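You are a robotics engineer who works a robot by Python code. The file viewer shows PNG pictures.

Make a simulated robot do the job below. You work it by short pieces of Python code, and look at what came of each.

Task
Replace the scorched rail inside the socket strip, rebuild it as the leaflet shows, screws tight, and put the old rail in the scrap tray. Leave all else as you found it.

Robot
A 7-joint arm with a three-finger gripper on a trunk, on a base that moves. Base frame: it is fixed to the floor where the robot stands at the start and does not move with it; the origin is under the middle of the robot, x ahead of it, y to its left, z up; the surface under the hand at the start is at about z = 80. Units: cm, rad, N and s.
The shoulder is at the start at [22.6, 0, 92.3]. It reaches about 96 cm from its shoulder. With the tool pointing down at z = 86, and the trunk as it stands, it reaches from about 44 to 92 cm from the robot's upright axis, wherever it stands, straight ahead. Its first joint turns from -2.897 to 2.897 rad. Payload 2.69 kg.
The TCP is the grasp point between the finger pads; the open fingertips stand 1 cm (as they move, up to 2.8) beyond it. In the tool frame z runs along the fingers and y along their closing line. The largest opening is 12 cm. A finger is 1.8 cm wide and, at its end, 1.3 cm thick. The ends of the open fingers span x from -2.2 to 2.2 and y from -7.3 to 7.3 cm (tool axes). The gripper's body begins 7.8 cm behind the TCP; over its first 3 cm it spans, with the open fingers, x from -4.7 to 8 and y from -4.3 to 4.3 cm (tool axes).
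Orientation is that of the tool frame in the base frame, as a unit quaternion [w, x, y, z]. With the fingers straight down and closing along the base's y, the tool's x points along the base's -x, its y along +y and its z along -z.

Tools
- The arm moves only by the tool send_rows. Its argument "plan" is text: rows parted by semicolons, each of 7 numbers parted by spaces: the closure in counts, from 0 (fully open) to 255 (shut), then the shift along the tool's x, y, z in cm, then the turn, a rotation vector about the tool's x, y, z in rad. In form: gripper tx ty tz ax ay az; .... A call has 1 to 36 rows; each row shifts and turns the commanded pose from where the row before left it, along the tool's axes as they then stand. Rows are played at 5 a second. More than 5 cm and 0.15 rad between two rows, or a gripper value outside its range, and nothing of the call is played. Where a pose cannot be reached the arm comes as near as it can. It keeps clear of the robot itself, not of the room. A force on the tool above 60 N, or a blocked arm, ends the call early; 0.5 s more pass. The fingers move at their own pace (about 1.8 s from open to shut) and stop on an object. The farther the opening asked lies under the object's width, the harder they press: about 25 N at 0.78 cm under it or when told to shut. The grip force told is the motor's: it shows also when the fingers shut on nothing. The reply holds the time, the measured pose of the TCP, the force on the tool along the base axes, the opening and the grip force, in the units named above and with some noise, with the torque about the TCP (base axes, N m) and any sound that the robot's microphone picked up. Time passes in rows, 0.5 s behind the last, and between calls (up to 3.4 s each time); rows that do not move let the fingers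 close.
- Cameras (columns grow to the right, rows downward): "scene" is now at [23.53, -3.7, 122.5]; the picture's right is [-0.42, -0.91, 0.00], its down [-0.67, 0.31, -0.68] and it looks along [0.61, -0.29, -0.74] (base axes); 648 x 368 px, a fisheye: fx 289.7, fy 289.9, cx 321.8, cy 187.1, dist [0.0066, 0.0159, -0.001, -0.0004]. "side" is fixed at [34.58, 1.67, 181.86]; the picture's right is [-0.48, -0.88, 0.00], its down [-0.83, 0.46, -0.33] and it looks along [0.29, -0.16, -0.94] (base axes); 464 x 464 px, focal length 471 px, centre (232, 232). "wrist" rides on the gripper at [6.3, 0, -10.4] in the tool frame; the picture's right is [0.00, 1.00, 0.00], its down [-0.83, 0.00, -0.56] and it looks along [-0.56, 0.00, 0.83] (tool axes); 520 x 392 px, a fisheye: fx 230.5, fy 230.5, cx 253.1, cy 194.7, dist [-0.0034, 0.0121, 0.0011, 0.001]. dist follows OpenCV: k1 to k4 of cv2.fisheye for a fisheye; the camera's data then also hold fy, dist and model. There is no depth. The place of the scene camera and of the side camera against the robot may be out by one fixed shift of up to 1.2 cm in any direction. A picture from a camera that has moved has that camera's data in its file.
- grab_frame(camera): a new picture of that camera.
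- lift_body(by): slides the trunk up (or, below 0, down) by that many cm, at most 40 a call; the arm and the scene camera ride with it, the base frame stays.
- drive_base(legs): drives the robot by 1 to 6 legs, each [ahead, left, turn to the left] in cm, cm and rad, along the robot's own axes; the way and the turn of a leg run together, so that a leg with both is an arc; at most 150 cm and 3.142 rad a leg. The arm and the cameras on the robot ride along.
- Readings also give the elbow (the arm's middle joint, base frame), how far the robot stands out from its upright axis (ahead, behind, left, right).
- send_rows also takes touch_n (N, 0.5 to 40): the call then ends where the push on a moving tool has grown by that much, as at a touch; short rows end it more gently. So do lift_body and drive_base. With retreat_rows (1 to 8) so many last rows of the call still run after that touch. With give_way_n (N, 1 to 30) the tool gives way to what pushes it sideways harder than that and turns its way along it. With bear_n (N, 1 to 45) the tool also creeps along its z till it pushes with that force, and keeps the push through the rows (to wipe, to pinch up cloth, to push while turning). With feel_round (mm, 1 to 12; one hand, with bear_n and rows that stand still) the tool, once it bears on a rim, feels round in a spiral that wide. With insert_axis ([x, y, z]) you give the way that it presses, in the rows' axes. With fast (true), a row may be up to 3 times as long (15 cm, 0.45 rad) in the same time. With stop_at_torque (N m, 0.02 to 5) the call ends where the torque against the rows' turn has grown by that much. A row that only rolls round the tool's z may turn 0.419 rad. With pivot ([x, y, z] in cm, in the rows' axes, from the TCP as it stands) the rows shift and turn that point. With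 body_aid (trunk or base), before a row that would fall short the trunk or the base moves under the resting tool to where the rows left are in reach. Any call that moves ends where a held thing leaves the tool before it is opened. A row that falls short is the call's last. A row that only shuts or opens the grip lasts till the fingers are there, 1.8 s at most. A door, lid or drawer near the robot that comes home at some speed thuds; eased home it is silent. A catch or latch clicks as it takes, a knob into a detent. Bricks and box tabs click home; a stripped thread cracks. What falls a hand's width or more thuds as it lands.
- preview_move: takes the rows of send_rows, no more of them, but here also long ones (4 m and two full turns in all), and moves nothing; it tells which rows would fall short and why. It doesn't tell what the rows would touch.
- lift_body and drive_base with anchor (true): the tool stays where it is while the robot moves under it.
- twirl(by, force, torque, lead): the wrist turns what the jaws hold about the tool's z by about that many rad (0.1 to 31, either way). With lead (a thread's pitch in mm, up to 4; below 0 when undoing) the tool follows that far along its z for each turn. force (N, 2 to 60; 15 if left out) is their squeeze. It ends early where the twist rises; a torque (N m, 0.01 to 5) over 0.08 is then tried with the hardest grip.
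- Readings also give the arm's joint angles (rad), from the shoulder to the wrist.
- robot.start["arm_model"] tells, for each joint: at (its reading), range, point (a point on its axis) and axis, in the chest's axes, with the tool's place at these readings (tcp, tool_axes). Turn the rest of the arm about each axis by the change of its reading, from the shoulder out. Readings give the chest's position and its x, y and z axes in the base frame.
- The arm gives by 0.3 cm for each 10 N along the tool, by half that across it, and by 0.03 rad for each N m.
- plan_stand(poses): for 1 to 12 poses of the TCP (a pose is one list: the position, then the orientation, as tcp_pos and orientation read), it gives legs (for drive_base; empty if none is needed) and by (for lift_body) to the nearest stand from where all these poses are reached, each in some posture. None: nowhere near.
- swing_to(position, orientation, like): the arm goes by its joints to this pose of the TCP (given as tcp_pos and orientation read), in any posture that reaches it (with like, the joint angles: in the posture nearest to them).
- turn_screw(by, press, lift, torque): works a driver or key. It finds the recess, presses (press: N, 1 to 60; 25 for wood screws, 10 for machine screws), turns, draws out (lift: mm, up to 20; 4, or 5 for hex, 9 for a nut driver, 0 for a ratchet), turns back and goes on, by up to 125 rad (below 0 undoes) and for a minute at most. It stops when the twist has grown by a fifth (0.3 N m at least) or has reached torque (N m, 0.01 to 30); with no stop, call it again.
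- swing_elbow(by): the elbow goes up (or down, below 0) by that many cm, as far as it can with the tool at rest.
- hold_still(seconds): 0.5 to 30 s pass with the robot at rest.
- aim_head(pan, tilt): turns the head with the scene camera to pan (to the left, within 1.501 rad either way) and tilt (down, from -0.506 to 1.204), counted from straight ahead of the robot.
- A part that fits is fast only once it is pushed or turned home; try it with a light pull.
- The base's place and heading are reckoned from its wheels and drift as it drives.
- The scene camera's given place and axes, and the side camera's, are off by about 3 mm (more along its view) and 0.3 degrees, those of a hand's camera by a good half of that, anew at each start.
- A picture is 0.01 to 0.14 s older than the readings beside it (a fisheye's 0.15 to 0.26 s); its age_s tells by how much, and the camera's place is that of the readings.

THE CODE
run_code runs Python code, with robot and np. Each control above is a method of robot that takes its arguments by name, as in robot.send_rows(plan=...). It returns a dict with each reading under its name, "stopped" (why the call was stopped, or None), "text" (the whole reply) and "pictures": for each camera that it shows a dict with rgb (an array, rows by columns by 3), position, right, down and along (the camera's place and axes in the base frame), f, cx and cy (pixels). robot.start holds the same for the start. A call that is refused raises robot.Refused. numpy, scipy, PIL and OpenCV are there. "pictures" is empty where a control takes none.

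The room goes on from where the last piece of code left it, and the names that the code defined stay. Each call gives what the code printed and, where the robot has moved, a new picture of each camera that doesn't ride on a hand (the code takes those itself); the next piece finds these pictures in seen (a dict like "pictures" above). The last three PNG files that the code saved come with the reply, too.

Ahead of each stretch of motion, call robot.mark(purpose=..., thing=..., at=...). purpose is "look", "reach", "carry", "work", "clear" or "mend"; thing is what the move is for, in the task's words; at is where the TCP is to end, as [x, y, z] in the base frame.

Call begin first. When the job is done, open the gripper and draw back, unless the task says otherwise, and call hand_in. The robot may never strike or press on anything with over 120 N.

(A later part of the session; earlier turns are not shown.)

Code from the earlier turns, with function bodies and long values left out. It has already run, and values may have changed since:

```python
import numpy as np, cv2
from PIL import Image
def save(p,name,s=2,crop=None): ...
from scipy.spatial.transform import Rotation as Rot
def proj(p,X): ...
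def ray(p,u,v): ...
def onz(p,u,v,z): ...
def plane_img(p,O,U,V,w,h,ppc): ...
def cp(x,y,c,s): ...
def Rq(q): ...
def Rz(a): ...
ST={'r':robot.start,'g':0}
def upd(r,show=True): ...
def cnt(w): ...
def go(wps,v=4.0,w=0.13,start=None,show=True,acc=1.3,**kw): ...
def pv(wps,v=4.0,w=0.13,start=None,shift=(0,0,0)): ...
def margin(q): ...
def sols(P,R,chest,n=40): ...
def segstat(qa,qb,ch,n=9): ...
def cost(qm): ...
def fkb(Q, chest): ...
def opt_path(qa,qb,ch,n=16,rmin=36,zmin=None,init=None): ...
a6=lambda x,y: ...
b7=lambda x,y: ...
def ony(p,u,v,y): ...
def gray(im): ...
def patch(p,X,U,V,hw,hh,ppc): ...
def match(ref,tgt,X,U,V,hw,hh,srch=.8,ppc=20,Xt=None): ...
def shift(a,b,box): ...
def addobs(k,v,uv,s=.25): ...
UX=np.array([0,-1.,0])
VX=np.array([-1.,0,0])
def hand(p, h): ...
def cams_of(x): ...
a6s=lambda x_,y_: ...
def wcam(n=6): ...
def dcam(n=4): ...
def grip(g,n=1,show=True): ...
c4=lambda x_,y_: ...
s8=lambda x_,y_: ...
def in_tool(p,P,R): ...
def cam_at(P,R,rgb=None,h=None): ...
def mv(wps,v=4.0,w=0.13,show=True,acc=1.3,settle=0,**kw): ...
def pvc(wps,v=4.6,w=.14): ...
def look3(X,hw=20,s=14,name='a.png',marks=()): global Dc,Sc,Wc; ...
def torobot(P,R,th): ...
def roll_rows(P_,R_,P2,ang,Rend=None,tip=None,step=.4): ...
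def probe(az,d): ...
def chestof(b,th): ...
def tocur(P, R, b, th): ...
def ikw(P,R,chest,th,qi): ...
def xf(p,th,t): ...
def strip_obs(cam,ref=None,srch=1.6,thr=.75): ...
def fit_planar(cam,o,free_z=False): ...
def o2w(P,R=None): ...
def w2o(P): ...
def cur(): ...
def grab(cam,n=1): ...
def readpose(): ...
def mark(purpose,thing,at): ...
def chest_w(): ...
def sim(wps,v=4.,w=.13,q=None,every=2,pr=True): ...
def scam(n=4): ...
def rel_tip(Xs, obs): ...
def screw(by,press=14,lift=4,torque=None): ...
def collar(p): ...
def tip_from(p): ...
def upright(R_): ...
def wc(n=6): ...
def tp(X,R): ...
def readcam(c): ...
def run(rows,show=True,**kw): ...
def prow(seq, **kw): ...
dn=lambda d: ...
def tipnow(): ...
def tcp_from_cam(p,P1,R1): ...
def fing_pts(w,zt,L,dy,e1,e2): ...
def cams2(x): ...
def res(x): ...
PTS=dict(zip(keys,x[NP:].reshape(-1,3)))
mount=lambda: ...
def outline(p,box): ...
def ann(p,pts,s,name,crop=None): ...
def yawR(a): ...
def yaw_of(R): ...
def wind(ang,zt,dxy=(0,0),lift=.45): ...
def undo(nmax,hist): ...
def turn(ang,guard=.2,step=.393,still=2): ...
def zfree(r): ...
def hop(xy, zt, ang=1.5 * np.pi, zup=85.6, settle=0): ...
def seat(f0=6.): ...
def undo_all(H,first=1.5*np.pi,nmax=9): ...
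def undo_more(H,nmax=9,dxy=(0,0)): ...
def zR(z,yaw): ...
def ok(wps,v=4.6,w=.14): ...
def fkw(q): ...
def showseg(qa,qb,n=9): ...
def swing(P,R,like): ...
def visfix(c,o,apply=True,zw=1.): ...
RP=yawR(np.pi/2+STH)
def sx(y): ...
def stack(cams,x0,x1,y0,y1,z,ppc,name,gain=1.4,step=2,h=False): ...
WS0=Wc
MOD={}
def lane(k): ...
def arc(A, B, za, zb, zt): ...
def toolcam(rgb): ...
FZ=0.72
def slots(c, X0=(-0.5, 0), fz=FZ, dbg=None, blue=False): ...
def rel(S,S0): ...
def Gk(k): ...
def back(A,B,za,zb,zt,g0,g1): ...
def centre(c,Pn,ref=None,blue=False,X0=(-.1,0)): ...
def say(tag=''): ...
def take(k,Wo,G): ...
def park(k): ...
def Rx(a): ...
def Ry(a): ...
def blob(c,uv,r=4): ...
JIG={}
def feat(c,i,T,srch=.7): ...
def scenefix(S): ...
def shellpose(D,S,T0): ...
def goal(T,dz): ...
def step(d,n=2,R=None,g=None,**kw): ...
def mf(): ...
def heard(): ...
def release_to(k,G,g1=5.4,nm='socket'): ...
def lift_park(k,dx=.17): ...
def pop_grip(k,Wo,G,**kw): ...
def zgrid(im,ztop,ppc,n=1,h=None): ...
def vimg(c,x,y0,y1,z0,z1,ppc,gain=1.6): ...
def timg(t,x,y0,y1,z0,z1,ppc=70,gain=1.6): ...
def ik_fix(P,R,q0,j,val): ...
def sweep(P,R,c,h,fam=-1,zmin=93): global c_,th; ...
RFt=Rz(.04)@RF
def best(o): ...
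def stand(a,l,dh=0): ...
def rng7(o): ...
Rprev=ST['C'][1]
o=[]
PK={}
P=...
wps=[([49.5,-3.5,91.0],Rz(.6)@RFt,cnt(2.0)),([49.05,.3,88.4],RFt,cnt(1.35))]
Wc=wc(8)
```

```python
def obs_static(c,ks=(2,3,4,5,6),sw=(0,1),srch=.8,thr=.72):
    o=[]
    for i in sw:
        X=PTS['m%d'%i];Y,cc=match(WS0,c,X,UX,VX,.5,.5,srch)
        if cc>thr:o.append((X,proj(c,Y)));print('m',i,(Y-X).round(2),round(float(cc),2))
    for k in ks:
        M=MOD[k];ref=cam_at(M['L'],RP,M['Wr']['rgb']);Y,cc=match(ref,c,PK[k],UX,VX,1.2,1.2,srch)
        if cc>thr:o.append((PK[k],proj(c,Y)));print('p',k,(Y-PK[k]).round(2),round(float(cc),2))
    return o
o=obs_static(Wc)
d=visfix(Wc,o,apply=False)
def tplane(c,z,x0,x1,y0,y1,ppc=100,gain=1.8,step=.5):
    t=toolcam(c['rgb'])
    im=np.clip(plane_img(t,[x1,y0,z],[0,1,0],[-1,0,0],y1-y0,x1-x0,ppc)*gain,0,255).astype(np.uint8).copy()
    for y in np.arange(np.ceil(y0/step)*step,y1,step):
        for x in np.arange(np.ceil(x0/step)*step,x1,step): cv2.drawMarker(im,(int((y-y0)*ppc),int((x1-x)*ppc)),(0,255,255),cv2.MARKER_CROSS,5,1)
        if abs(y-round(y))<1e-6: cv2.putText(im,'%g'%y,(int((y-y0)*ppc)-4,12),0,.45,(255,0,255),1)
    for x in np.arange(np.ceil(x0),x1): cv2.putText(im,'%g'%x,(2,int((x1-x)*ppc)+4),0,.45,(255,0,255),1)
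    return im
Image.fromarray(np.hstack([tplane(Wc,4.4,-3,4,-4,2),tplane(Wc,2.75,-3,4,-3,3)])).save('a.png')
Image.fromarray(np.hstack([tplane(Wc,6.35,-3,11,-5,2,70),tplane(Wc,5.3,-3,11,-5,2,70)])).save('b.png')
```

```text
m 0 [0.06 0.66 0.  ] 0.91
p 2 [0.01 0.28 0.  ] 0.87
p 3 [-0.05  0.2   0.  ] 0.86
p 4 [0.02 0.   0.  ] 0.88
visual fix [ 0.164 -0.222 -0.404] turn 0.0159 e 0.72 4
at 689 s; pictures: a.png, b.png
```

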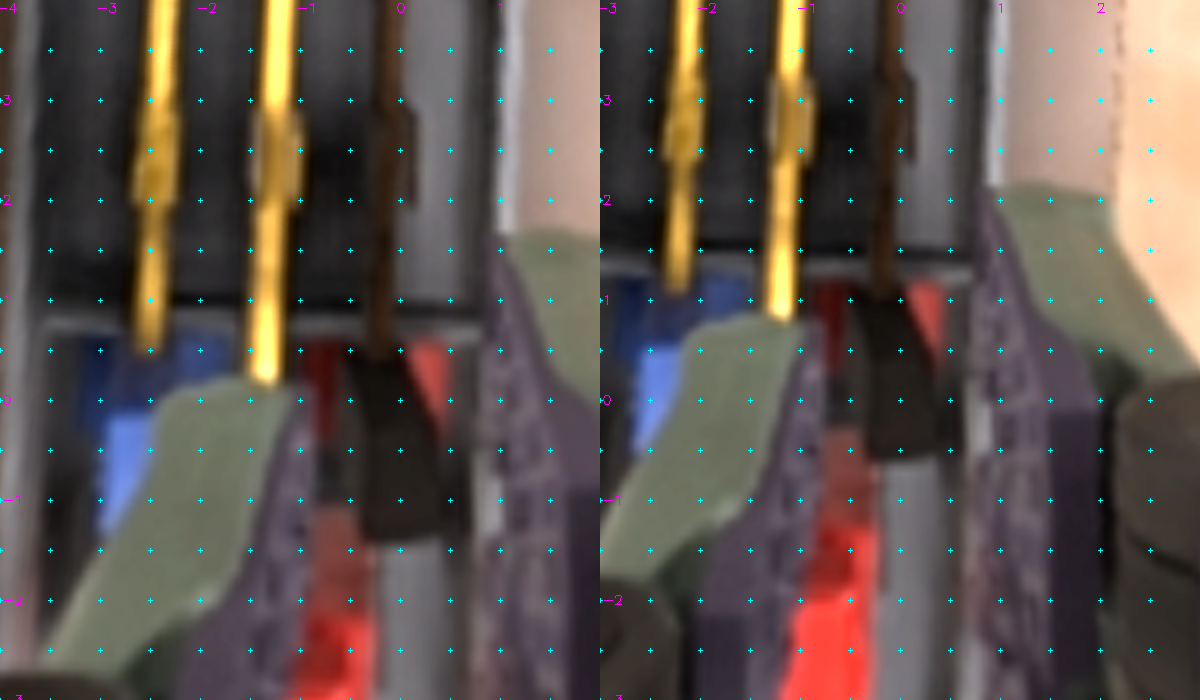

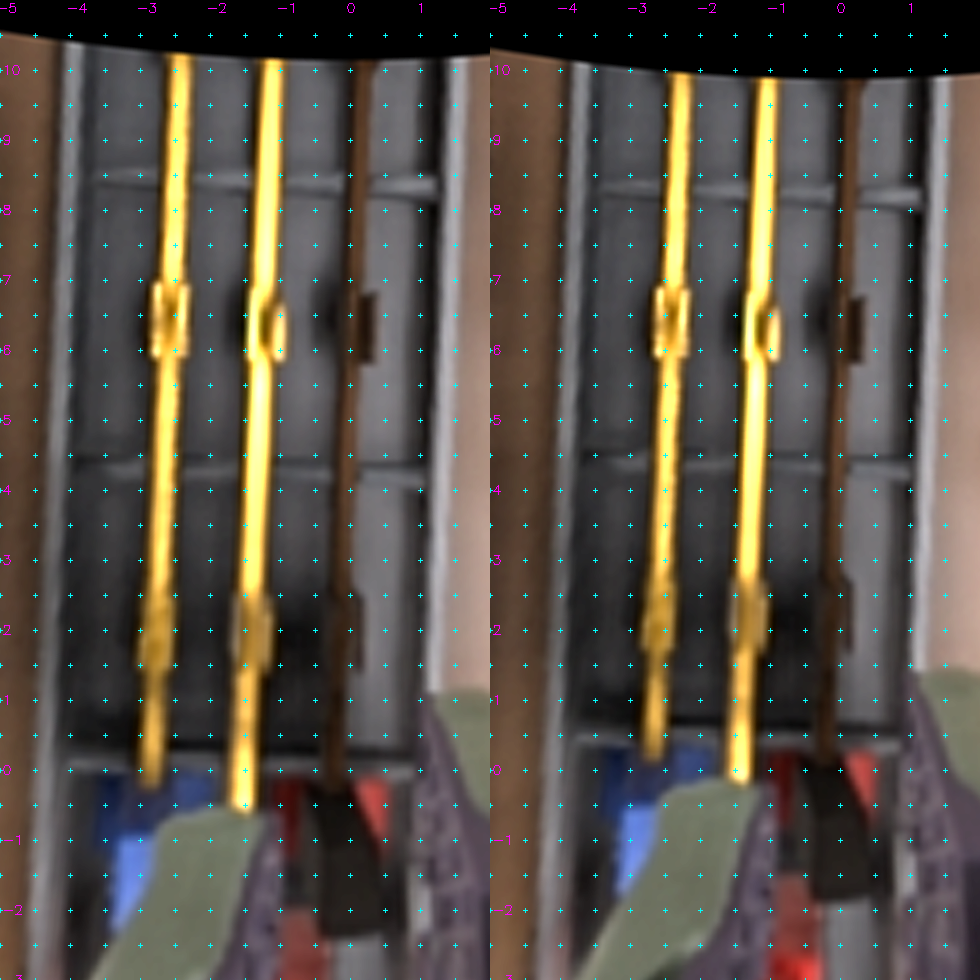

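```python
P,R=ST['C']
A=P+R@np.array([-.1,.04,0])
mv([(A+[0,0,-1.0],R,232)],v=1,show=False);say('narrow')
r=mv([(np.r_[A[:2],85.47],R)],v=.4,touch_n=3,settle=2,show=False);say('down')
Wc=wc(8);save(Wc,'a.png',2);zt=ST['C'][0][2]
Image.fromarray(np.hstack([tplane(Wc,zt-84.0,-3,4,-4,2),tplane(Wc,2.75,-3,4,-3,3)])).save('b.png')
```

```text
narrow t 690.4 P [49.03  0.14 87.2 ] F [-0.8, 0.3, -0.3] w 1.07 [] None
down t 692.5 P [49.08  0.13 85.37] F [0.4, -0.6, 0.5] w 1.07 ['mean force: [0.52, 0.02, 0.34]'] None
at 693 s; pictures: scene, side, a.png, b.png
```

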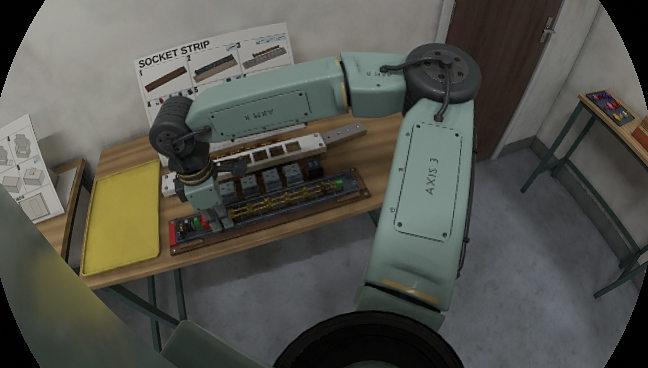

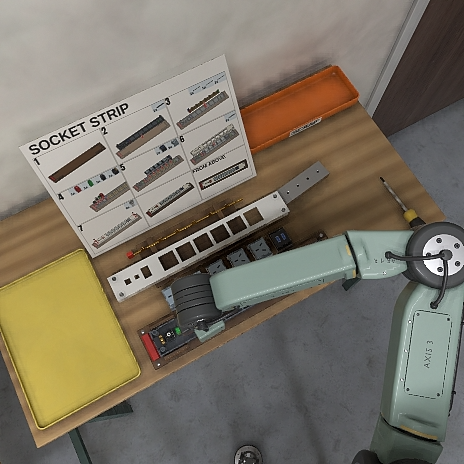

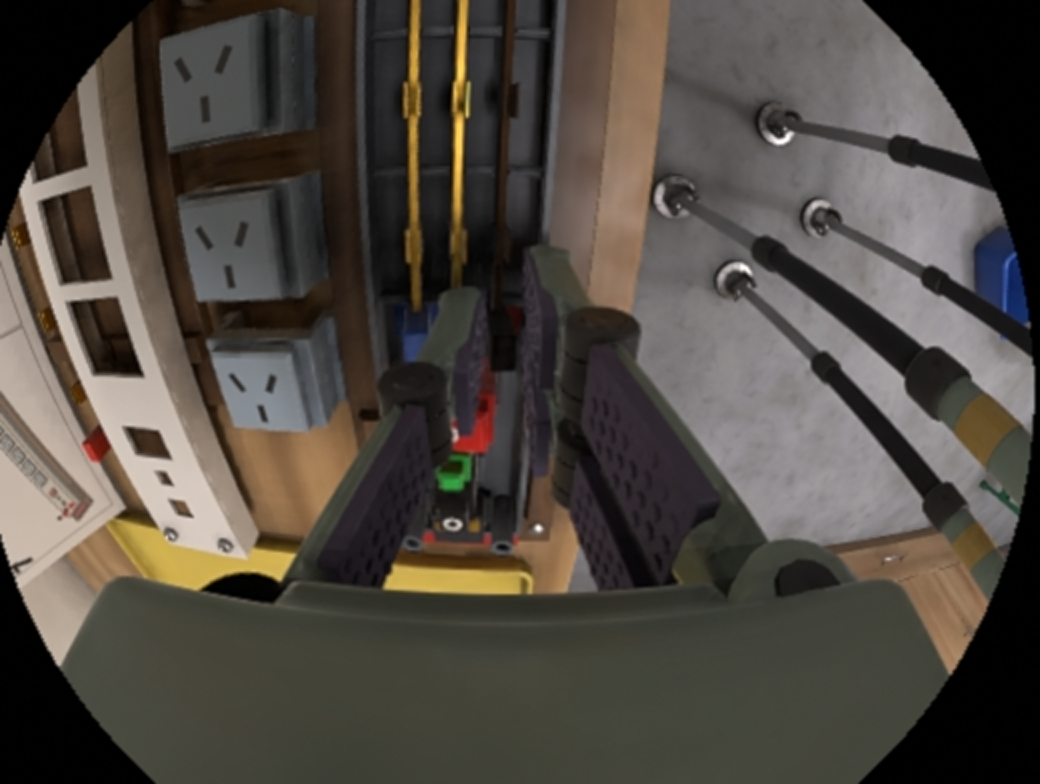

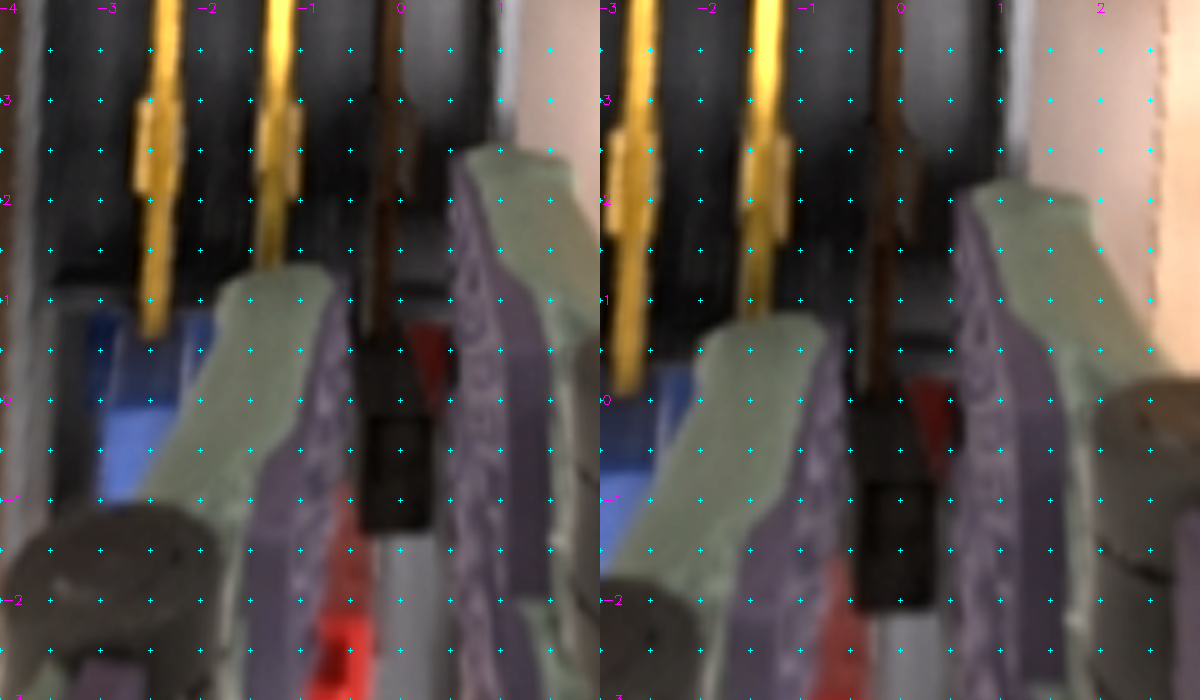

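```python
P,R=ST['C'];WT0=Wc
TG=P+R@np.array([0,-.38,0])
mv([(TG,R,221)],v=.3,settle=1,show=False);say('centred')
WT1=wc(8)
grip(255,3,show=False);say('closed');print(ST['r']['torque'])
WT2=wc(8);TGR=R.copy();TGread=readpose()
mark('work','scorched rail',TG+[0,0,.8])
r=mv([(TG+[0,0,.9],R)],v=.25,touch_n=3,settle=3,show=False);say('lift');print(ST['r']['torque'])
Wc=wc(8);Sv=scam(8);Dv=dcam(8);zt=ST['C'][0][2]
Image.fromarray(np.hstack([tplane(WT1,3.4,-3,10,-4,2,60),tplane(WT2,3.4,-3,10,-4,2,60),tplane(Wc,3.4,-3,10,-4,2,60)])).save('a.png')
save(Sv,'b.png',5,(150,140,400,270));save(Dv,'c.png',4,(130,220,360,370))
```

```text
centred t 694.3 P [49.38  0.18 85.35] F [0.1, -0.3, -0.4] w 1.54 [] None
closed t 695.5 P [49.37  0.18 85.34] F [-0.8, 0.4, -0.4] w 0.86 ['mean force: [-0.33, 0.11, 0.08]'] None
[-0.03, -0.01, -0.03]
lift t 697.7 P [49.36  0.06 86.27] F [0.2, -0.3, 0.0] w 0.86 ['mean force: [-0.15, -0.05, -0.7]'] None
[0.07, 0.03, -0.03]
at 698 s; pictures: scene, side, a.png, b.png, c.png
```

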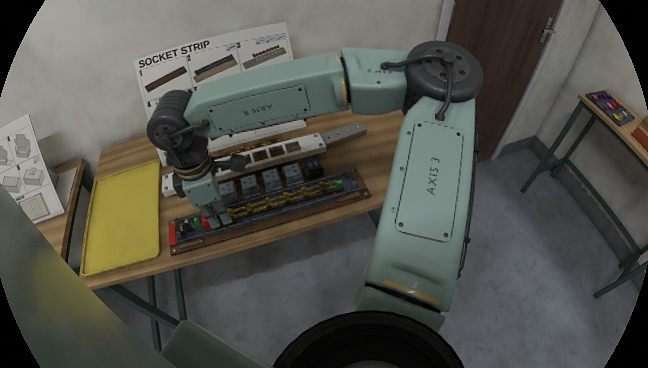

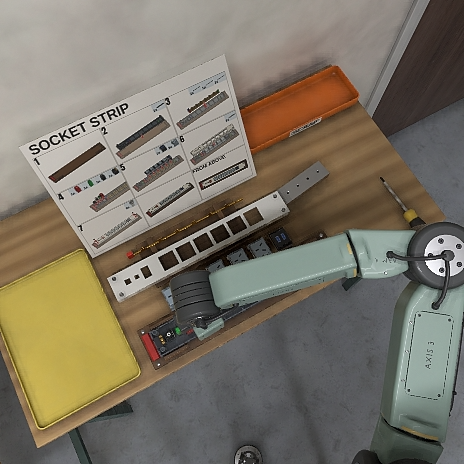

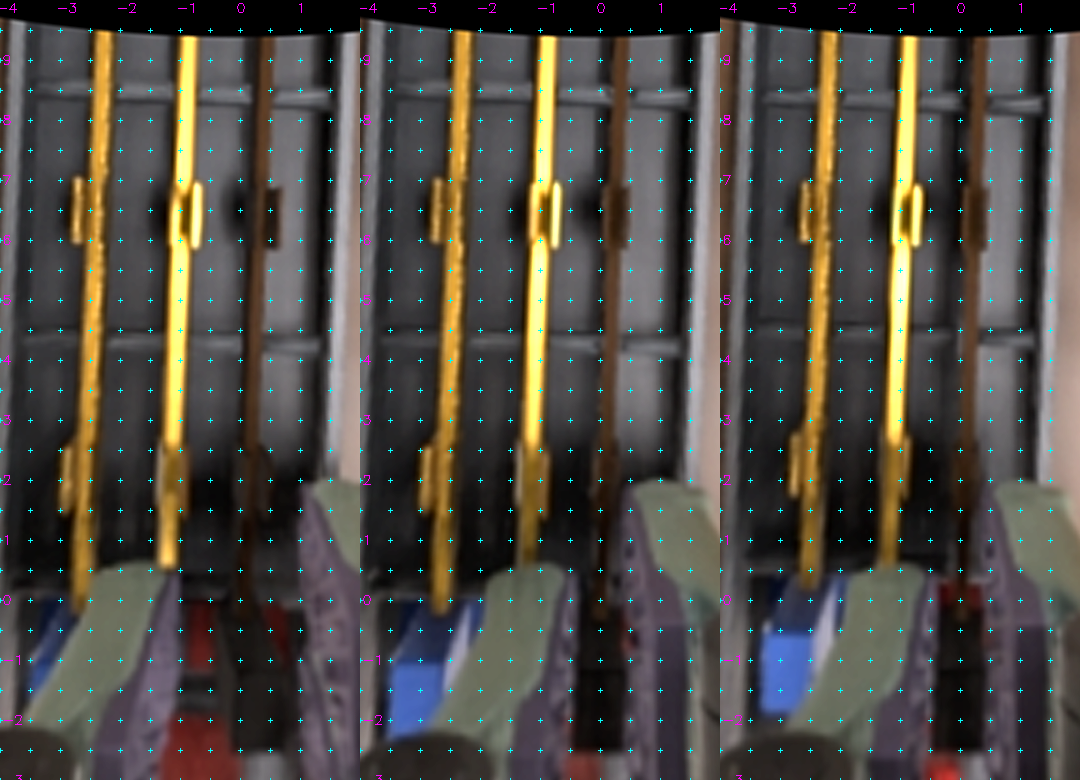

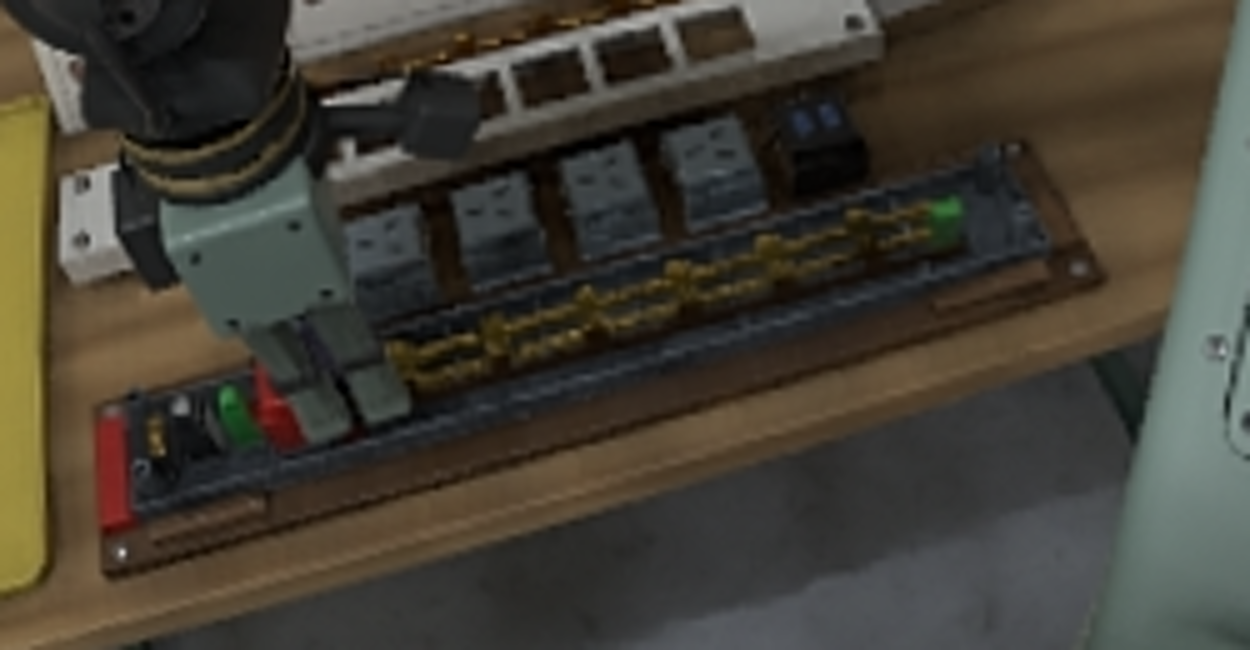

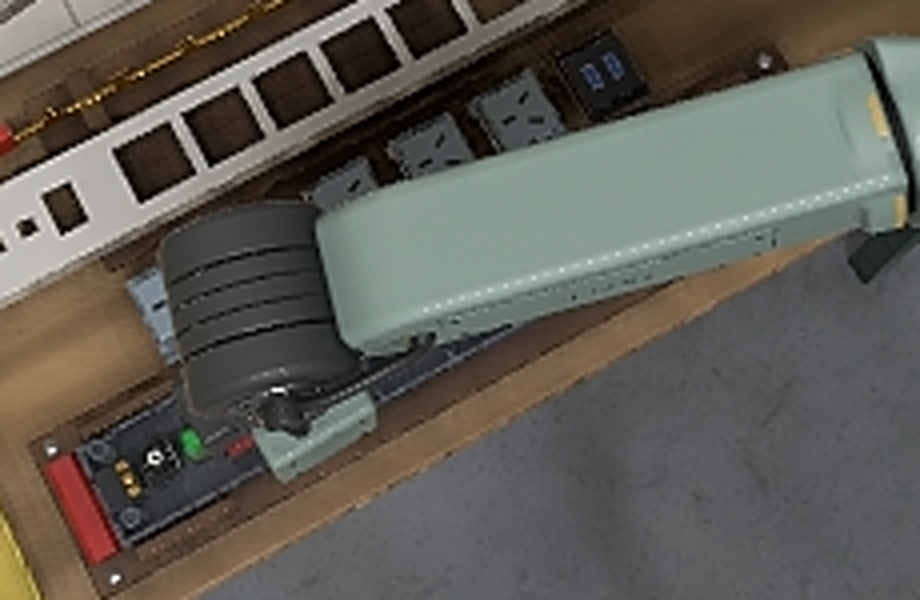

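```python
P,R=ST['C']
RS0=Ry(-0.35)@RFt;RS=Ry(-0.35)@Rx(0.2)@RFt
T1=np.array([81.0,-31.5,90.5])
wps=[(P+[0,0,3.0],R),([51.5,-1.5,92.5],R),([62,-16,93],Ry(-.1)@RFt),([73.5,-29.5,92.3],Ry(-.28)@RFt),(T1,RS0)]
q,mt=sim(wps,every=3)
if ok(wps):
    mark('carry','scorched rail',[83,-31.4,84.6])
    mv(wps,v=3.2,w=.1,acc=.9,settle=3)
Wc=wc(8);Sv=scam(8);Dv=dcam(8)
save(Wc,'a.png',1.5);save(Sv,'b.png',5,(200,50,450,190));save(Dv,'c.png',5,(200,50,380,190))
```

```text
[ 0.    1.9  -1.54  2.13 -1.28  1.42  2.84] e 0.00 elbow [ 37. -33. 115.] tcp [49.4  0.4 87.4]
[ 0.08  1.93 -1.45  2.   -1.22  1.52  2.66] e 0.00 elbow [ 35. -35. 116.] tcp [53.4 -3.7 92.7]
[ 0.21  1.89 -1.47  1.84 -1.3   1.53  2.39] e 0.00 elbow [ 32. -38. 115.] tcp [ 59.9 -13.1  93. ]
[ 0.26  1.84 -1.5   1.63 -1.4   1.48  2.12] e 0.00 elbow [ 31. -40. 113.] tcp [ 66.5 -22.5  92.9]
[ 0.18  1.77 -1.53  1.31 -1.48  1.38  1.87] e 0.00 elbow [ 33. -39. 111.] tcp [ 74.9 -30.1  92.1]
[ 0.04  1.72 -1.56  1.03 -1.52  1.32  1.73] e 0.00 elbow [ 37. -35. 109.] tcp [ 81.  -31.5  90.5]
t 702.4 tcp [80.75, -33.59, 90.47] q [-0.118, 0.704, -0.688, 0.129] F [0.0, 0.0, -1.2] T [0.04, 0.0, 0.01] w 0.86 gf 24.9 stop: None
    mean force: [0.08, -0.09, -0.26]
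    joint angles: [0.033, 1.735, -1.559, 1.018, -1.51, 1.323, 1.723]
    joints allow a turn about the tool's z of: [1.222, -4.712]
    stops so far: 1, the hardest at 64 N
    resid [ 0.01 -0.3  -0.02] [-5.1 -1.7  3.1]
at 702 s; pictures: scene, side, a.png, b.png, c.png
```

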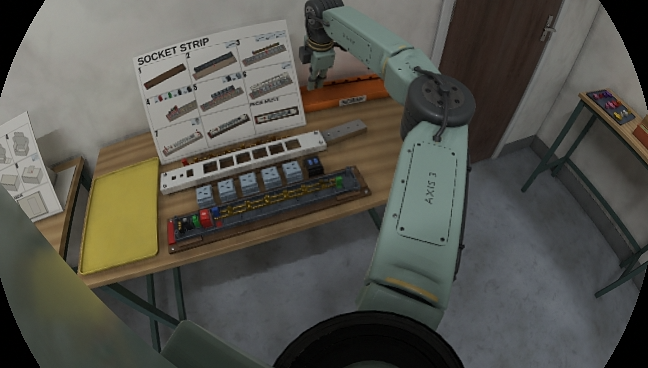

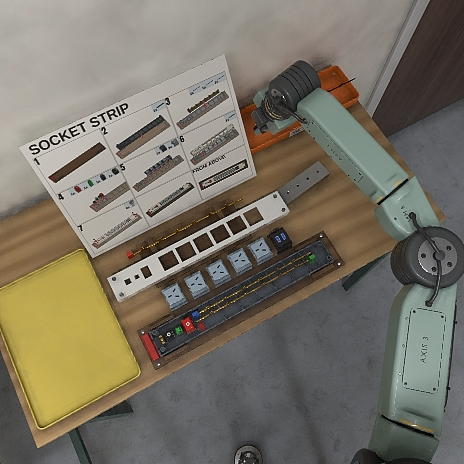

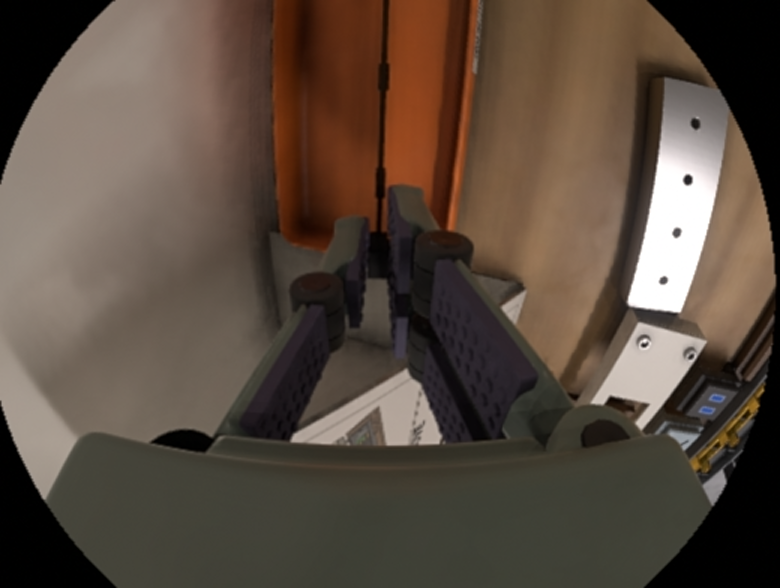

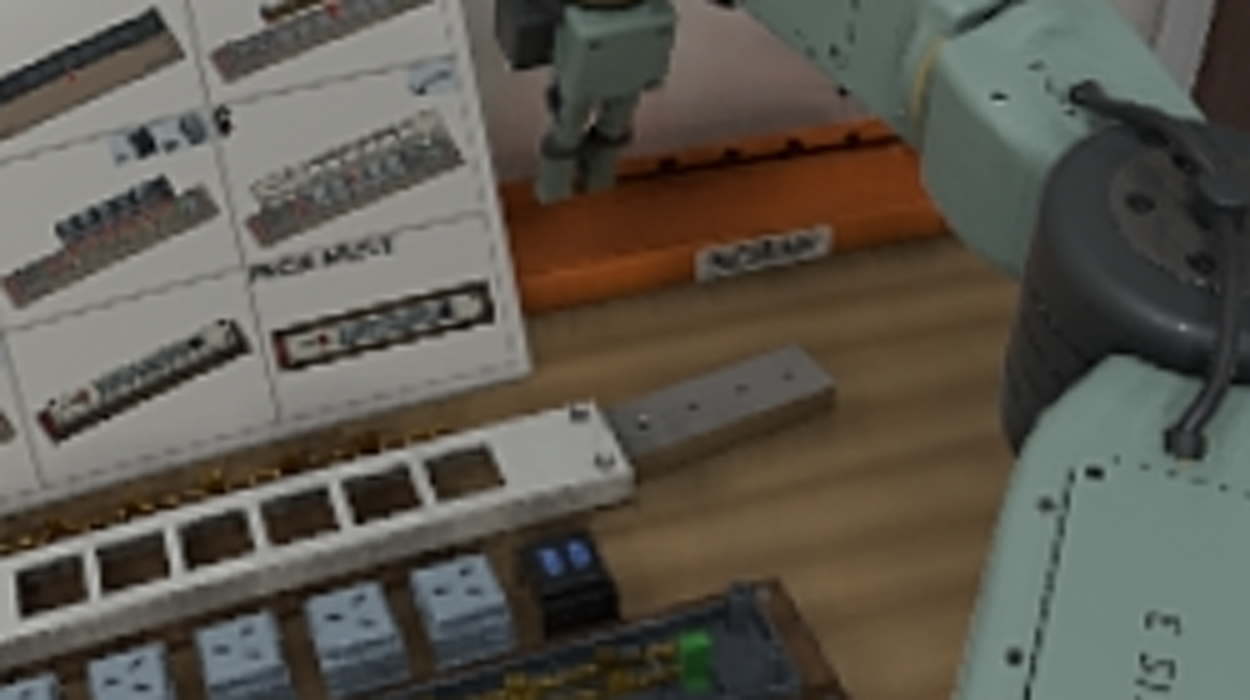

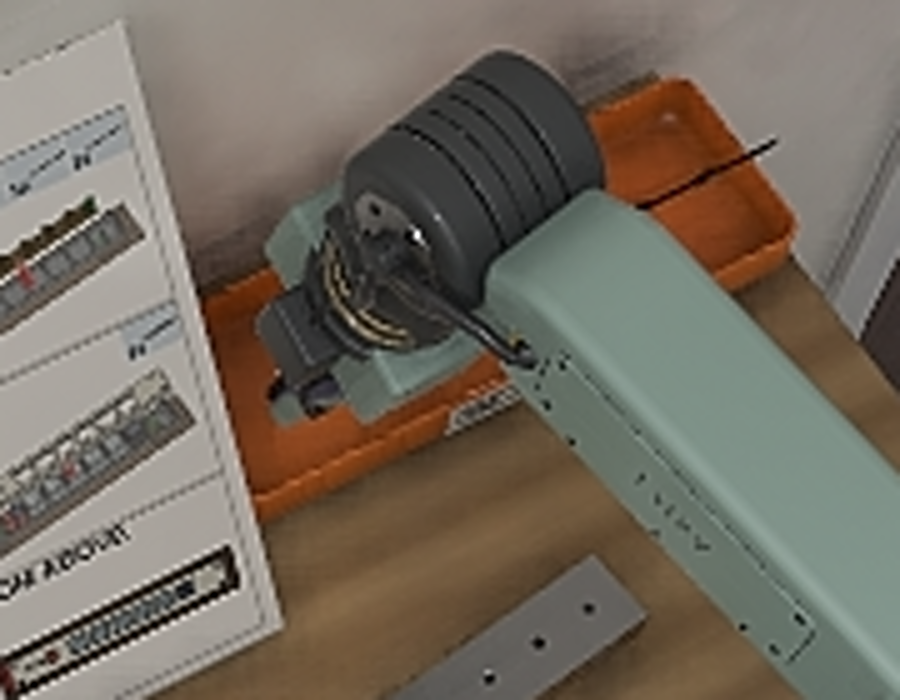

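```python
k=(200,50)
print('rail end',onz(Dv,*cp(776,142,k,5),87.0).round(2),'rail mid',onz(Dv,*cp(640,209,k,5),87.0).round(2))
for z in (82.5,83): print('tray right rim',z,onz(Dv,*cp(742,150,k,5),z).round(2),'front rim',onz(Dv,*cp(300,482,k,5),z).round(2),'back',onz(Dv,*cp(230,283,k,5),z).round(2))
print('leaflet corner',onz(Dv,*cp(284,626,k,5),80.1).round(2),onz(Wc,526/1.5,291/1.5,80.1).round(2))
print('tray left rim',onz(Wc,300/1.5,246/1.5,82.9).round(2),'front rim',onz(Wc,462/1.5,130/1.5,82.9).round(2),'back rim',onz(Wc,274/1.5,130/1.5,82.9).round(2))
d=ray(Dv,*cp(122,18,k,5));o_=Dv['position'];t=(74.9+.6*(o_[2]-80.1)-o_[0])/(d[0]-.6*d[2]);print('leaflet top corner',(o_+t*d).round(2))
```

```text
rail end [ 82.77 -58.15  87.  ] rail mid [ 82.7  -50.43  87.  ]
tray right rim 82.5 [ 85.52 -59.26  82.5 ] front rim [ 79.87 -30.62  82.5 ] back [ 91.04 -33.08  82.5 ]
tray right rim 83 [ 85.26 -58.95  83.  ] front rim [ 79.64 -30.46  83.  ] back [ 90.75 -32.9   83.  ]
leaflet corner [ 74.66 -26.91  80.1 ] [ 74.19 -25.99  80.1 ]
tray left rim [ 89.09 -27.22  82.9 ] front rim [ 79.65 -35.61  82.9 ] back rim [ 90.59 -34.81  82.9 ]
leaflet top corner [ 90.22 -27.1  105.64]
at 702 s; pictures: none, as the robot has not moved
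```

```python
T2=np.array([82.7,-31.35,84.55])
r=mv([([82.2,-31.15,87.6],Ry(-.35)@Rx(.1)@RFt),(T2,RS)],v=.55,w=.03,touch_n=3,settle=1,show=False);say('down');print(ST['r']['torque'])
Wc=wc(8);Sv=scam(8);Dv=dcam(8)
save(Wc,'a.png',1.5);save(Sv,'b.png',5,(200,50,450,190));save(Dv,'c.png',5,(200,50,380,190))
```

```text
down t 705.8 P [ 82.77 -31.72  84.55] F [1.3, 0.2, 0.3] w 0.83 [] None
[-0.12, 0.0, 0.02]
at 706 s; pictures: scene, side, a.png, b.png, c.png
```

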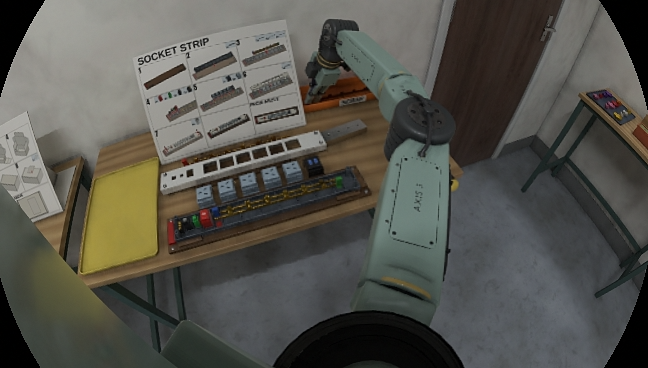

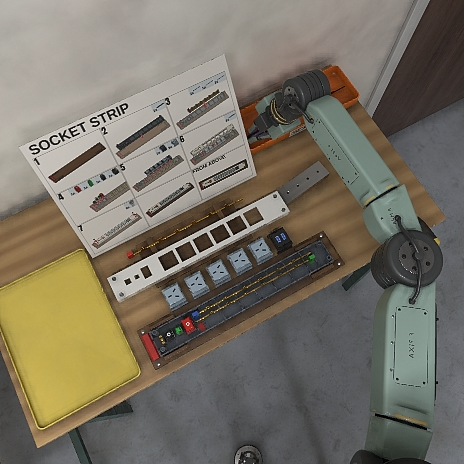

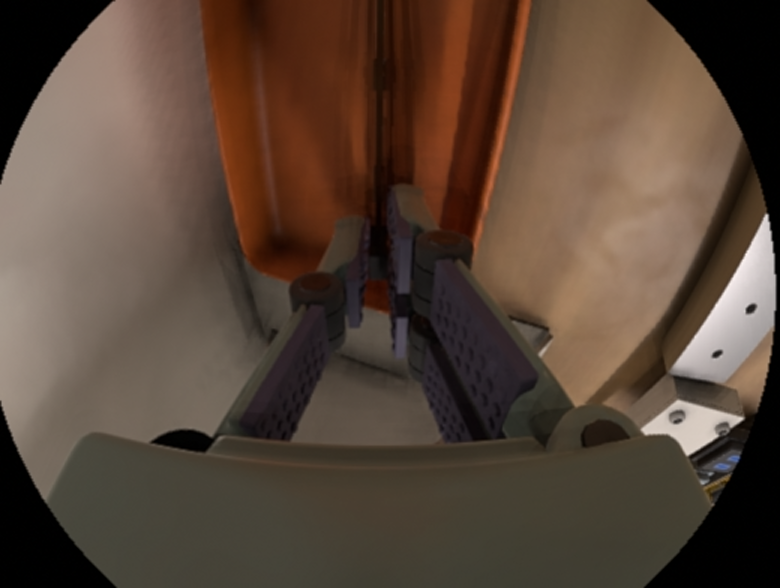

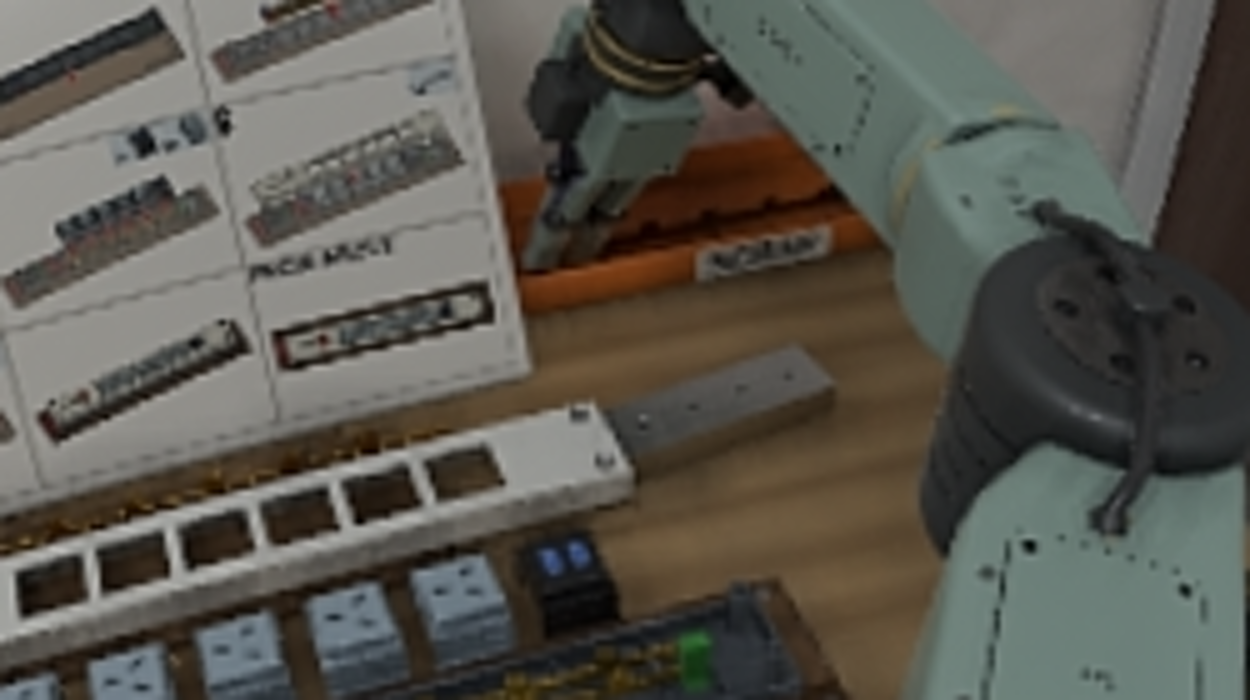

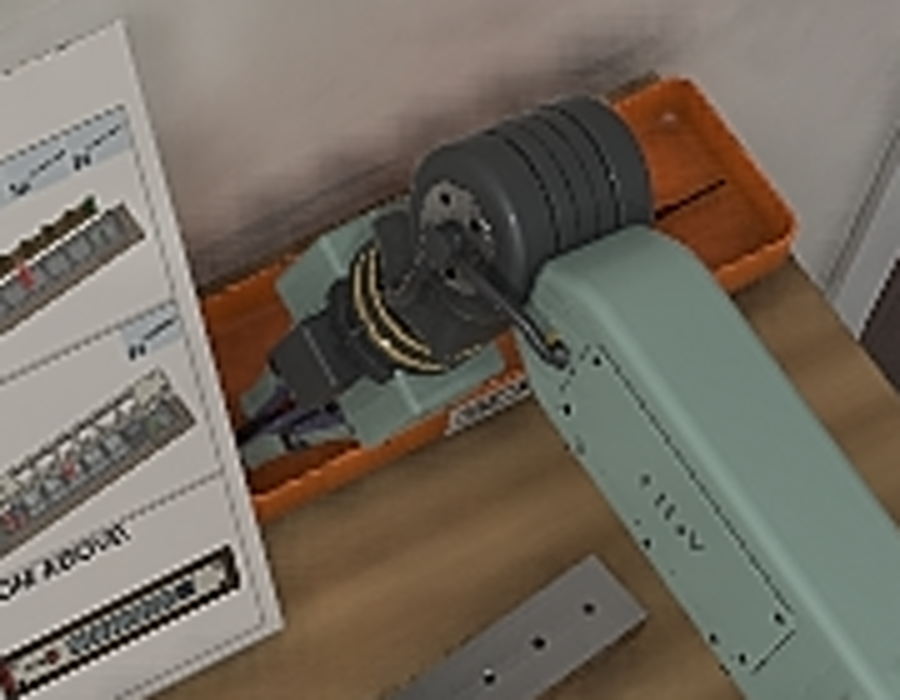

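```python
P,R=ST['C']
mark('clear','scorched rail',P-5*R[:,2])
grip(cnt(2.0),2,show=False);say()
SP=np.array([70.5,6.9,88.2])
wps=[(P-5.5*R[:,2],R),([73.5,-29,92.2],Ry(-.15)@Rx(.08)@RFt),([70.6,-8,91.2],RFt),([70.5,4.5,89.6],RFt,cnt(1.8)),(SP,RFt)]
if ok(wps):
    mark('reach','spare rail',[70.5,6.9,85.1])
    mv(wps,v=4,w=.1,acc=1.2,settle=3)
Wc=wc(8);Sv=scam(8);Dv=dcam(8);zt=ST['C'][0][2]
save(Wc,'a.png',2);save(Dv,'c.png',5,(200,50,380,190))
Image.fromarray(np.hstack([tplane(Wc,zt-83.75,-3,4,-4,2),tplane(Wc,zt-81.8,-3,11,-4,3,50)])).save('b.png')
```

```text
t 706.5 P [ 82.77 -31.74  84.54] F [-0.5, -0.8, -1.1] w 2.05 ['mean force: [-0.16, 0.41, 0.04]'] None
t 710.4 tcp [71.14, 5.07, 88.18] q [0.002, 0.714, -0.7, 0.0] F [0.1, -0.2, 0.5] T [-0.01, -0.01, 0.0] w 1.83 gf 0.1 stop: None
    mean force: [0.04, -0.25, -0.15]
    joint angles: [-0.473, 1.777, -1.628, 1.22, -1.358, 1.592, 2.419]
    joints allow a turn about the tool's z of: [0.524, -5.411]
    stops so far: 1, the hardest at 64 N
    resid [ 0.03 -0.33 -0.03] [-2.5  3.2  0.1]
at 710 s; pictures: scene, side, a.png, c.png, b.png
```

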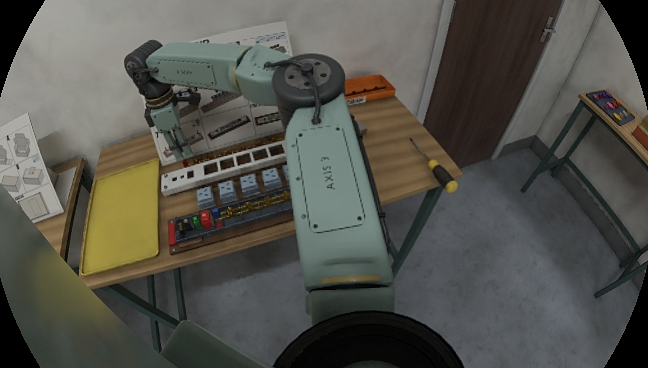

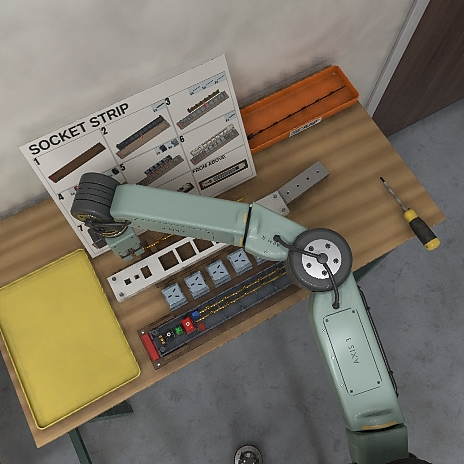

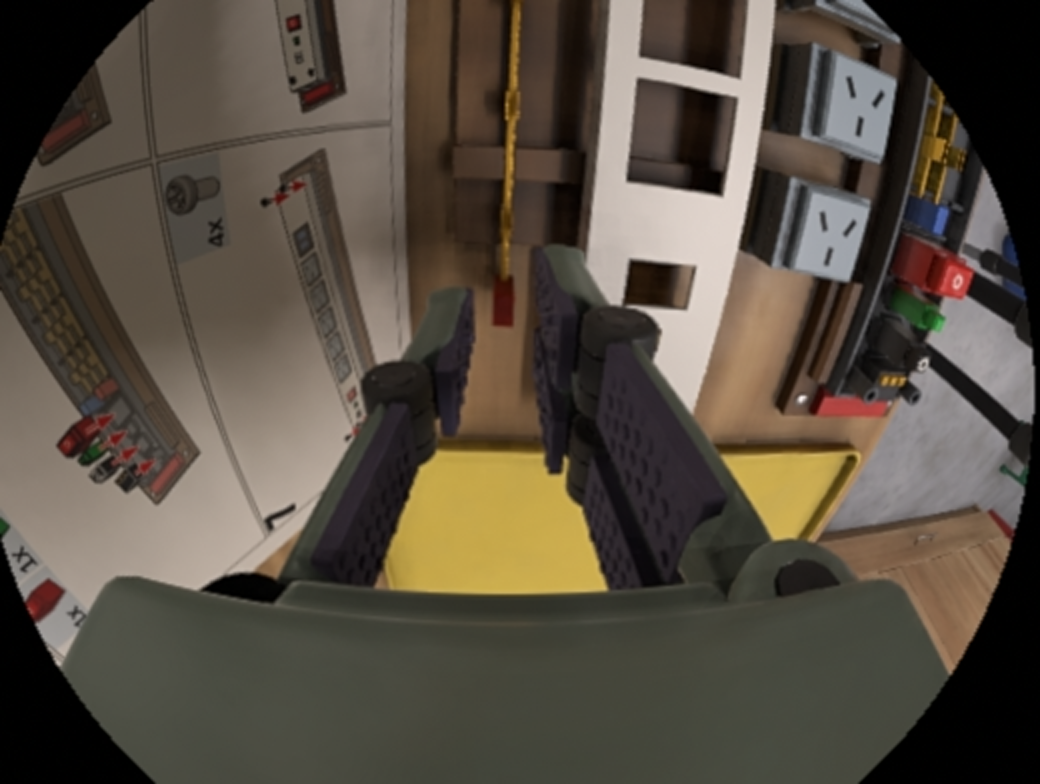

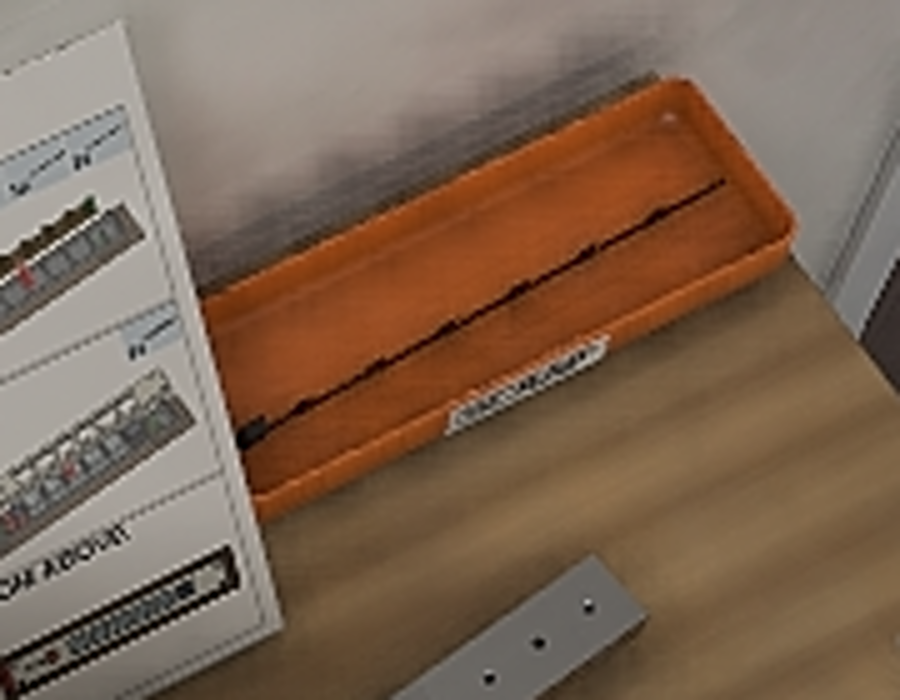

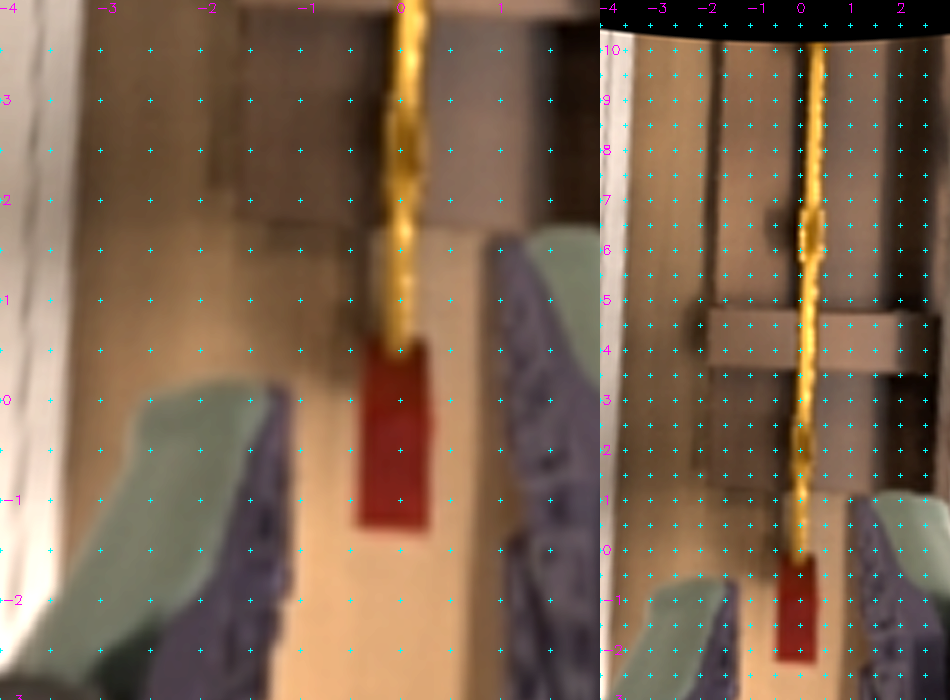

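```python
P,R=ST['C']
A=P+R@np.array([-.05,-.055,0]);A[2]=85.13
r=mv([(A,R,cnt(1.5))],v=.55,touch_n=3,settle=2,show=False);say('down')
WN0=wc(8)
Image.fromarray(np.hstack([tplane(WT2,1.47,-3,8,-2,2,90,2.4),tplane(WN0,1.47,-3,8,-2,2,90,2.0)])).save('a.png')
```

```text
down t 712.8 P [70.5  6.7 85.1] F [0.8, -0.1, -0.2] w 1.51 ['mean force: [-0.3, -0.18, -0.39]'] None
at 713 s; pictures: scene, side, a.png
```

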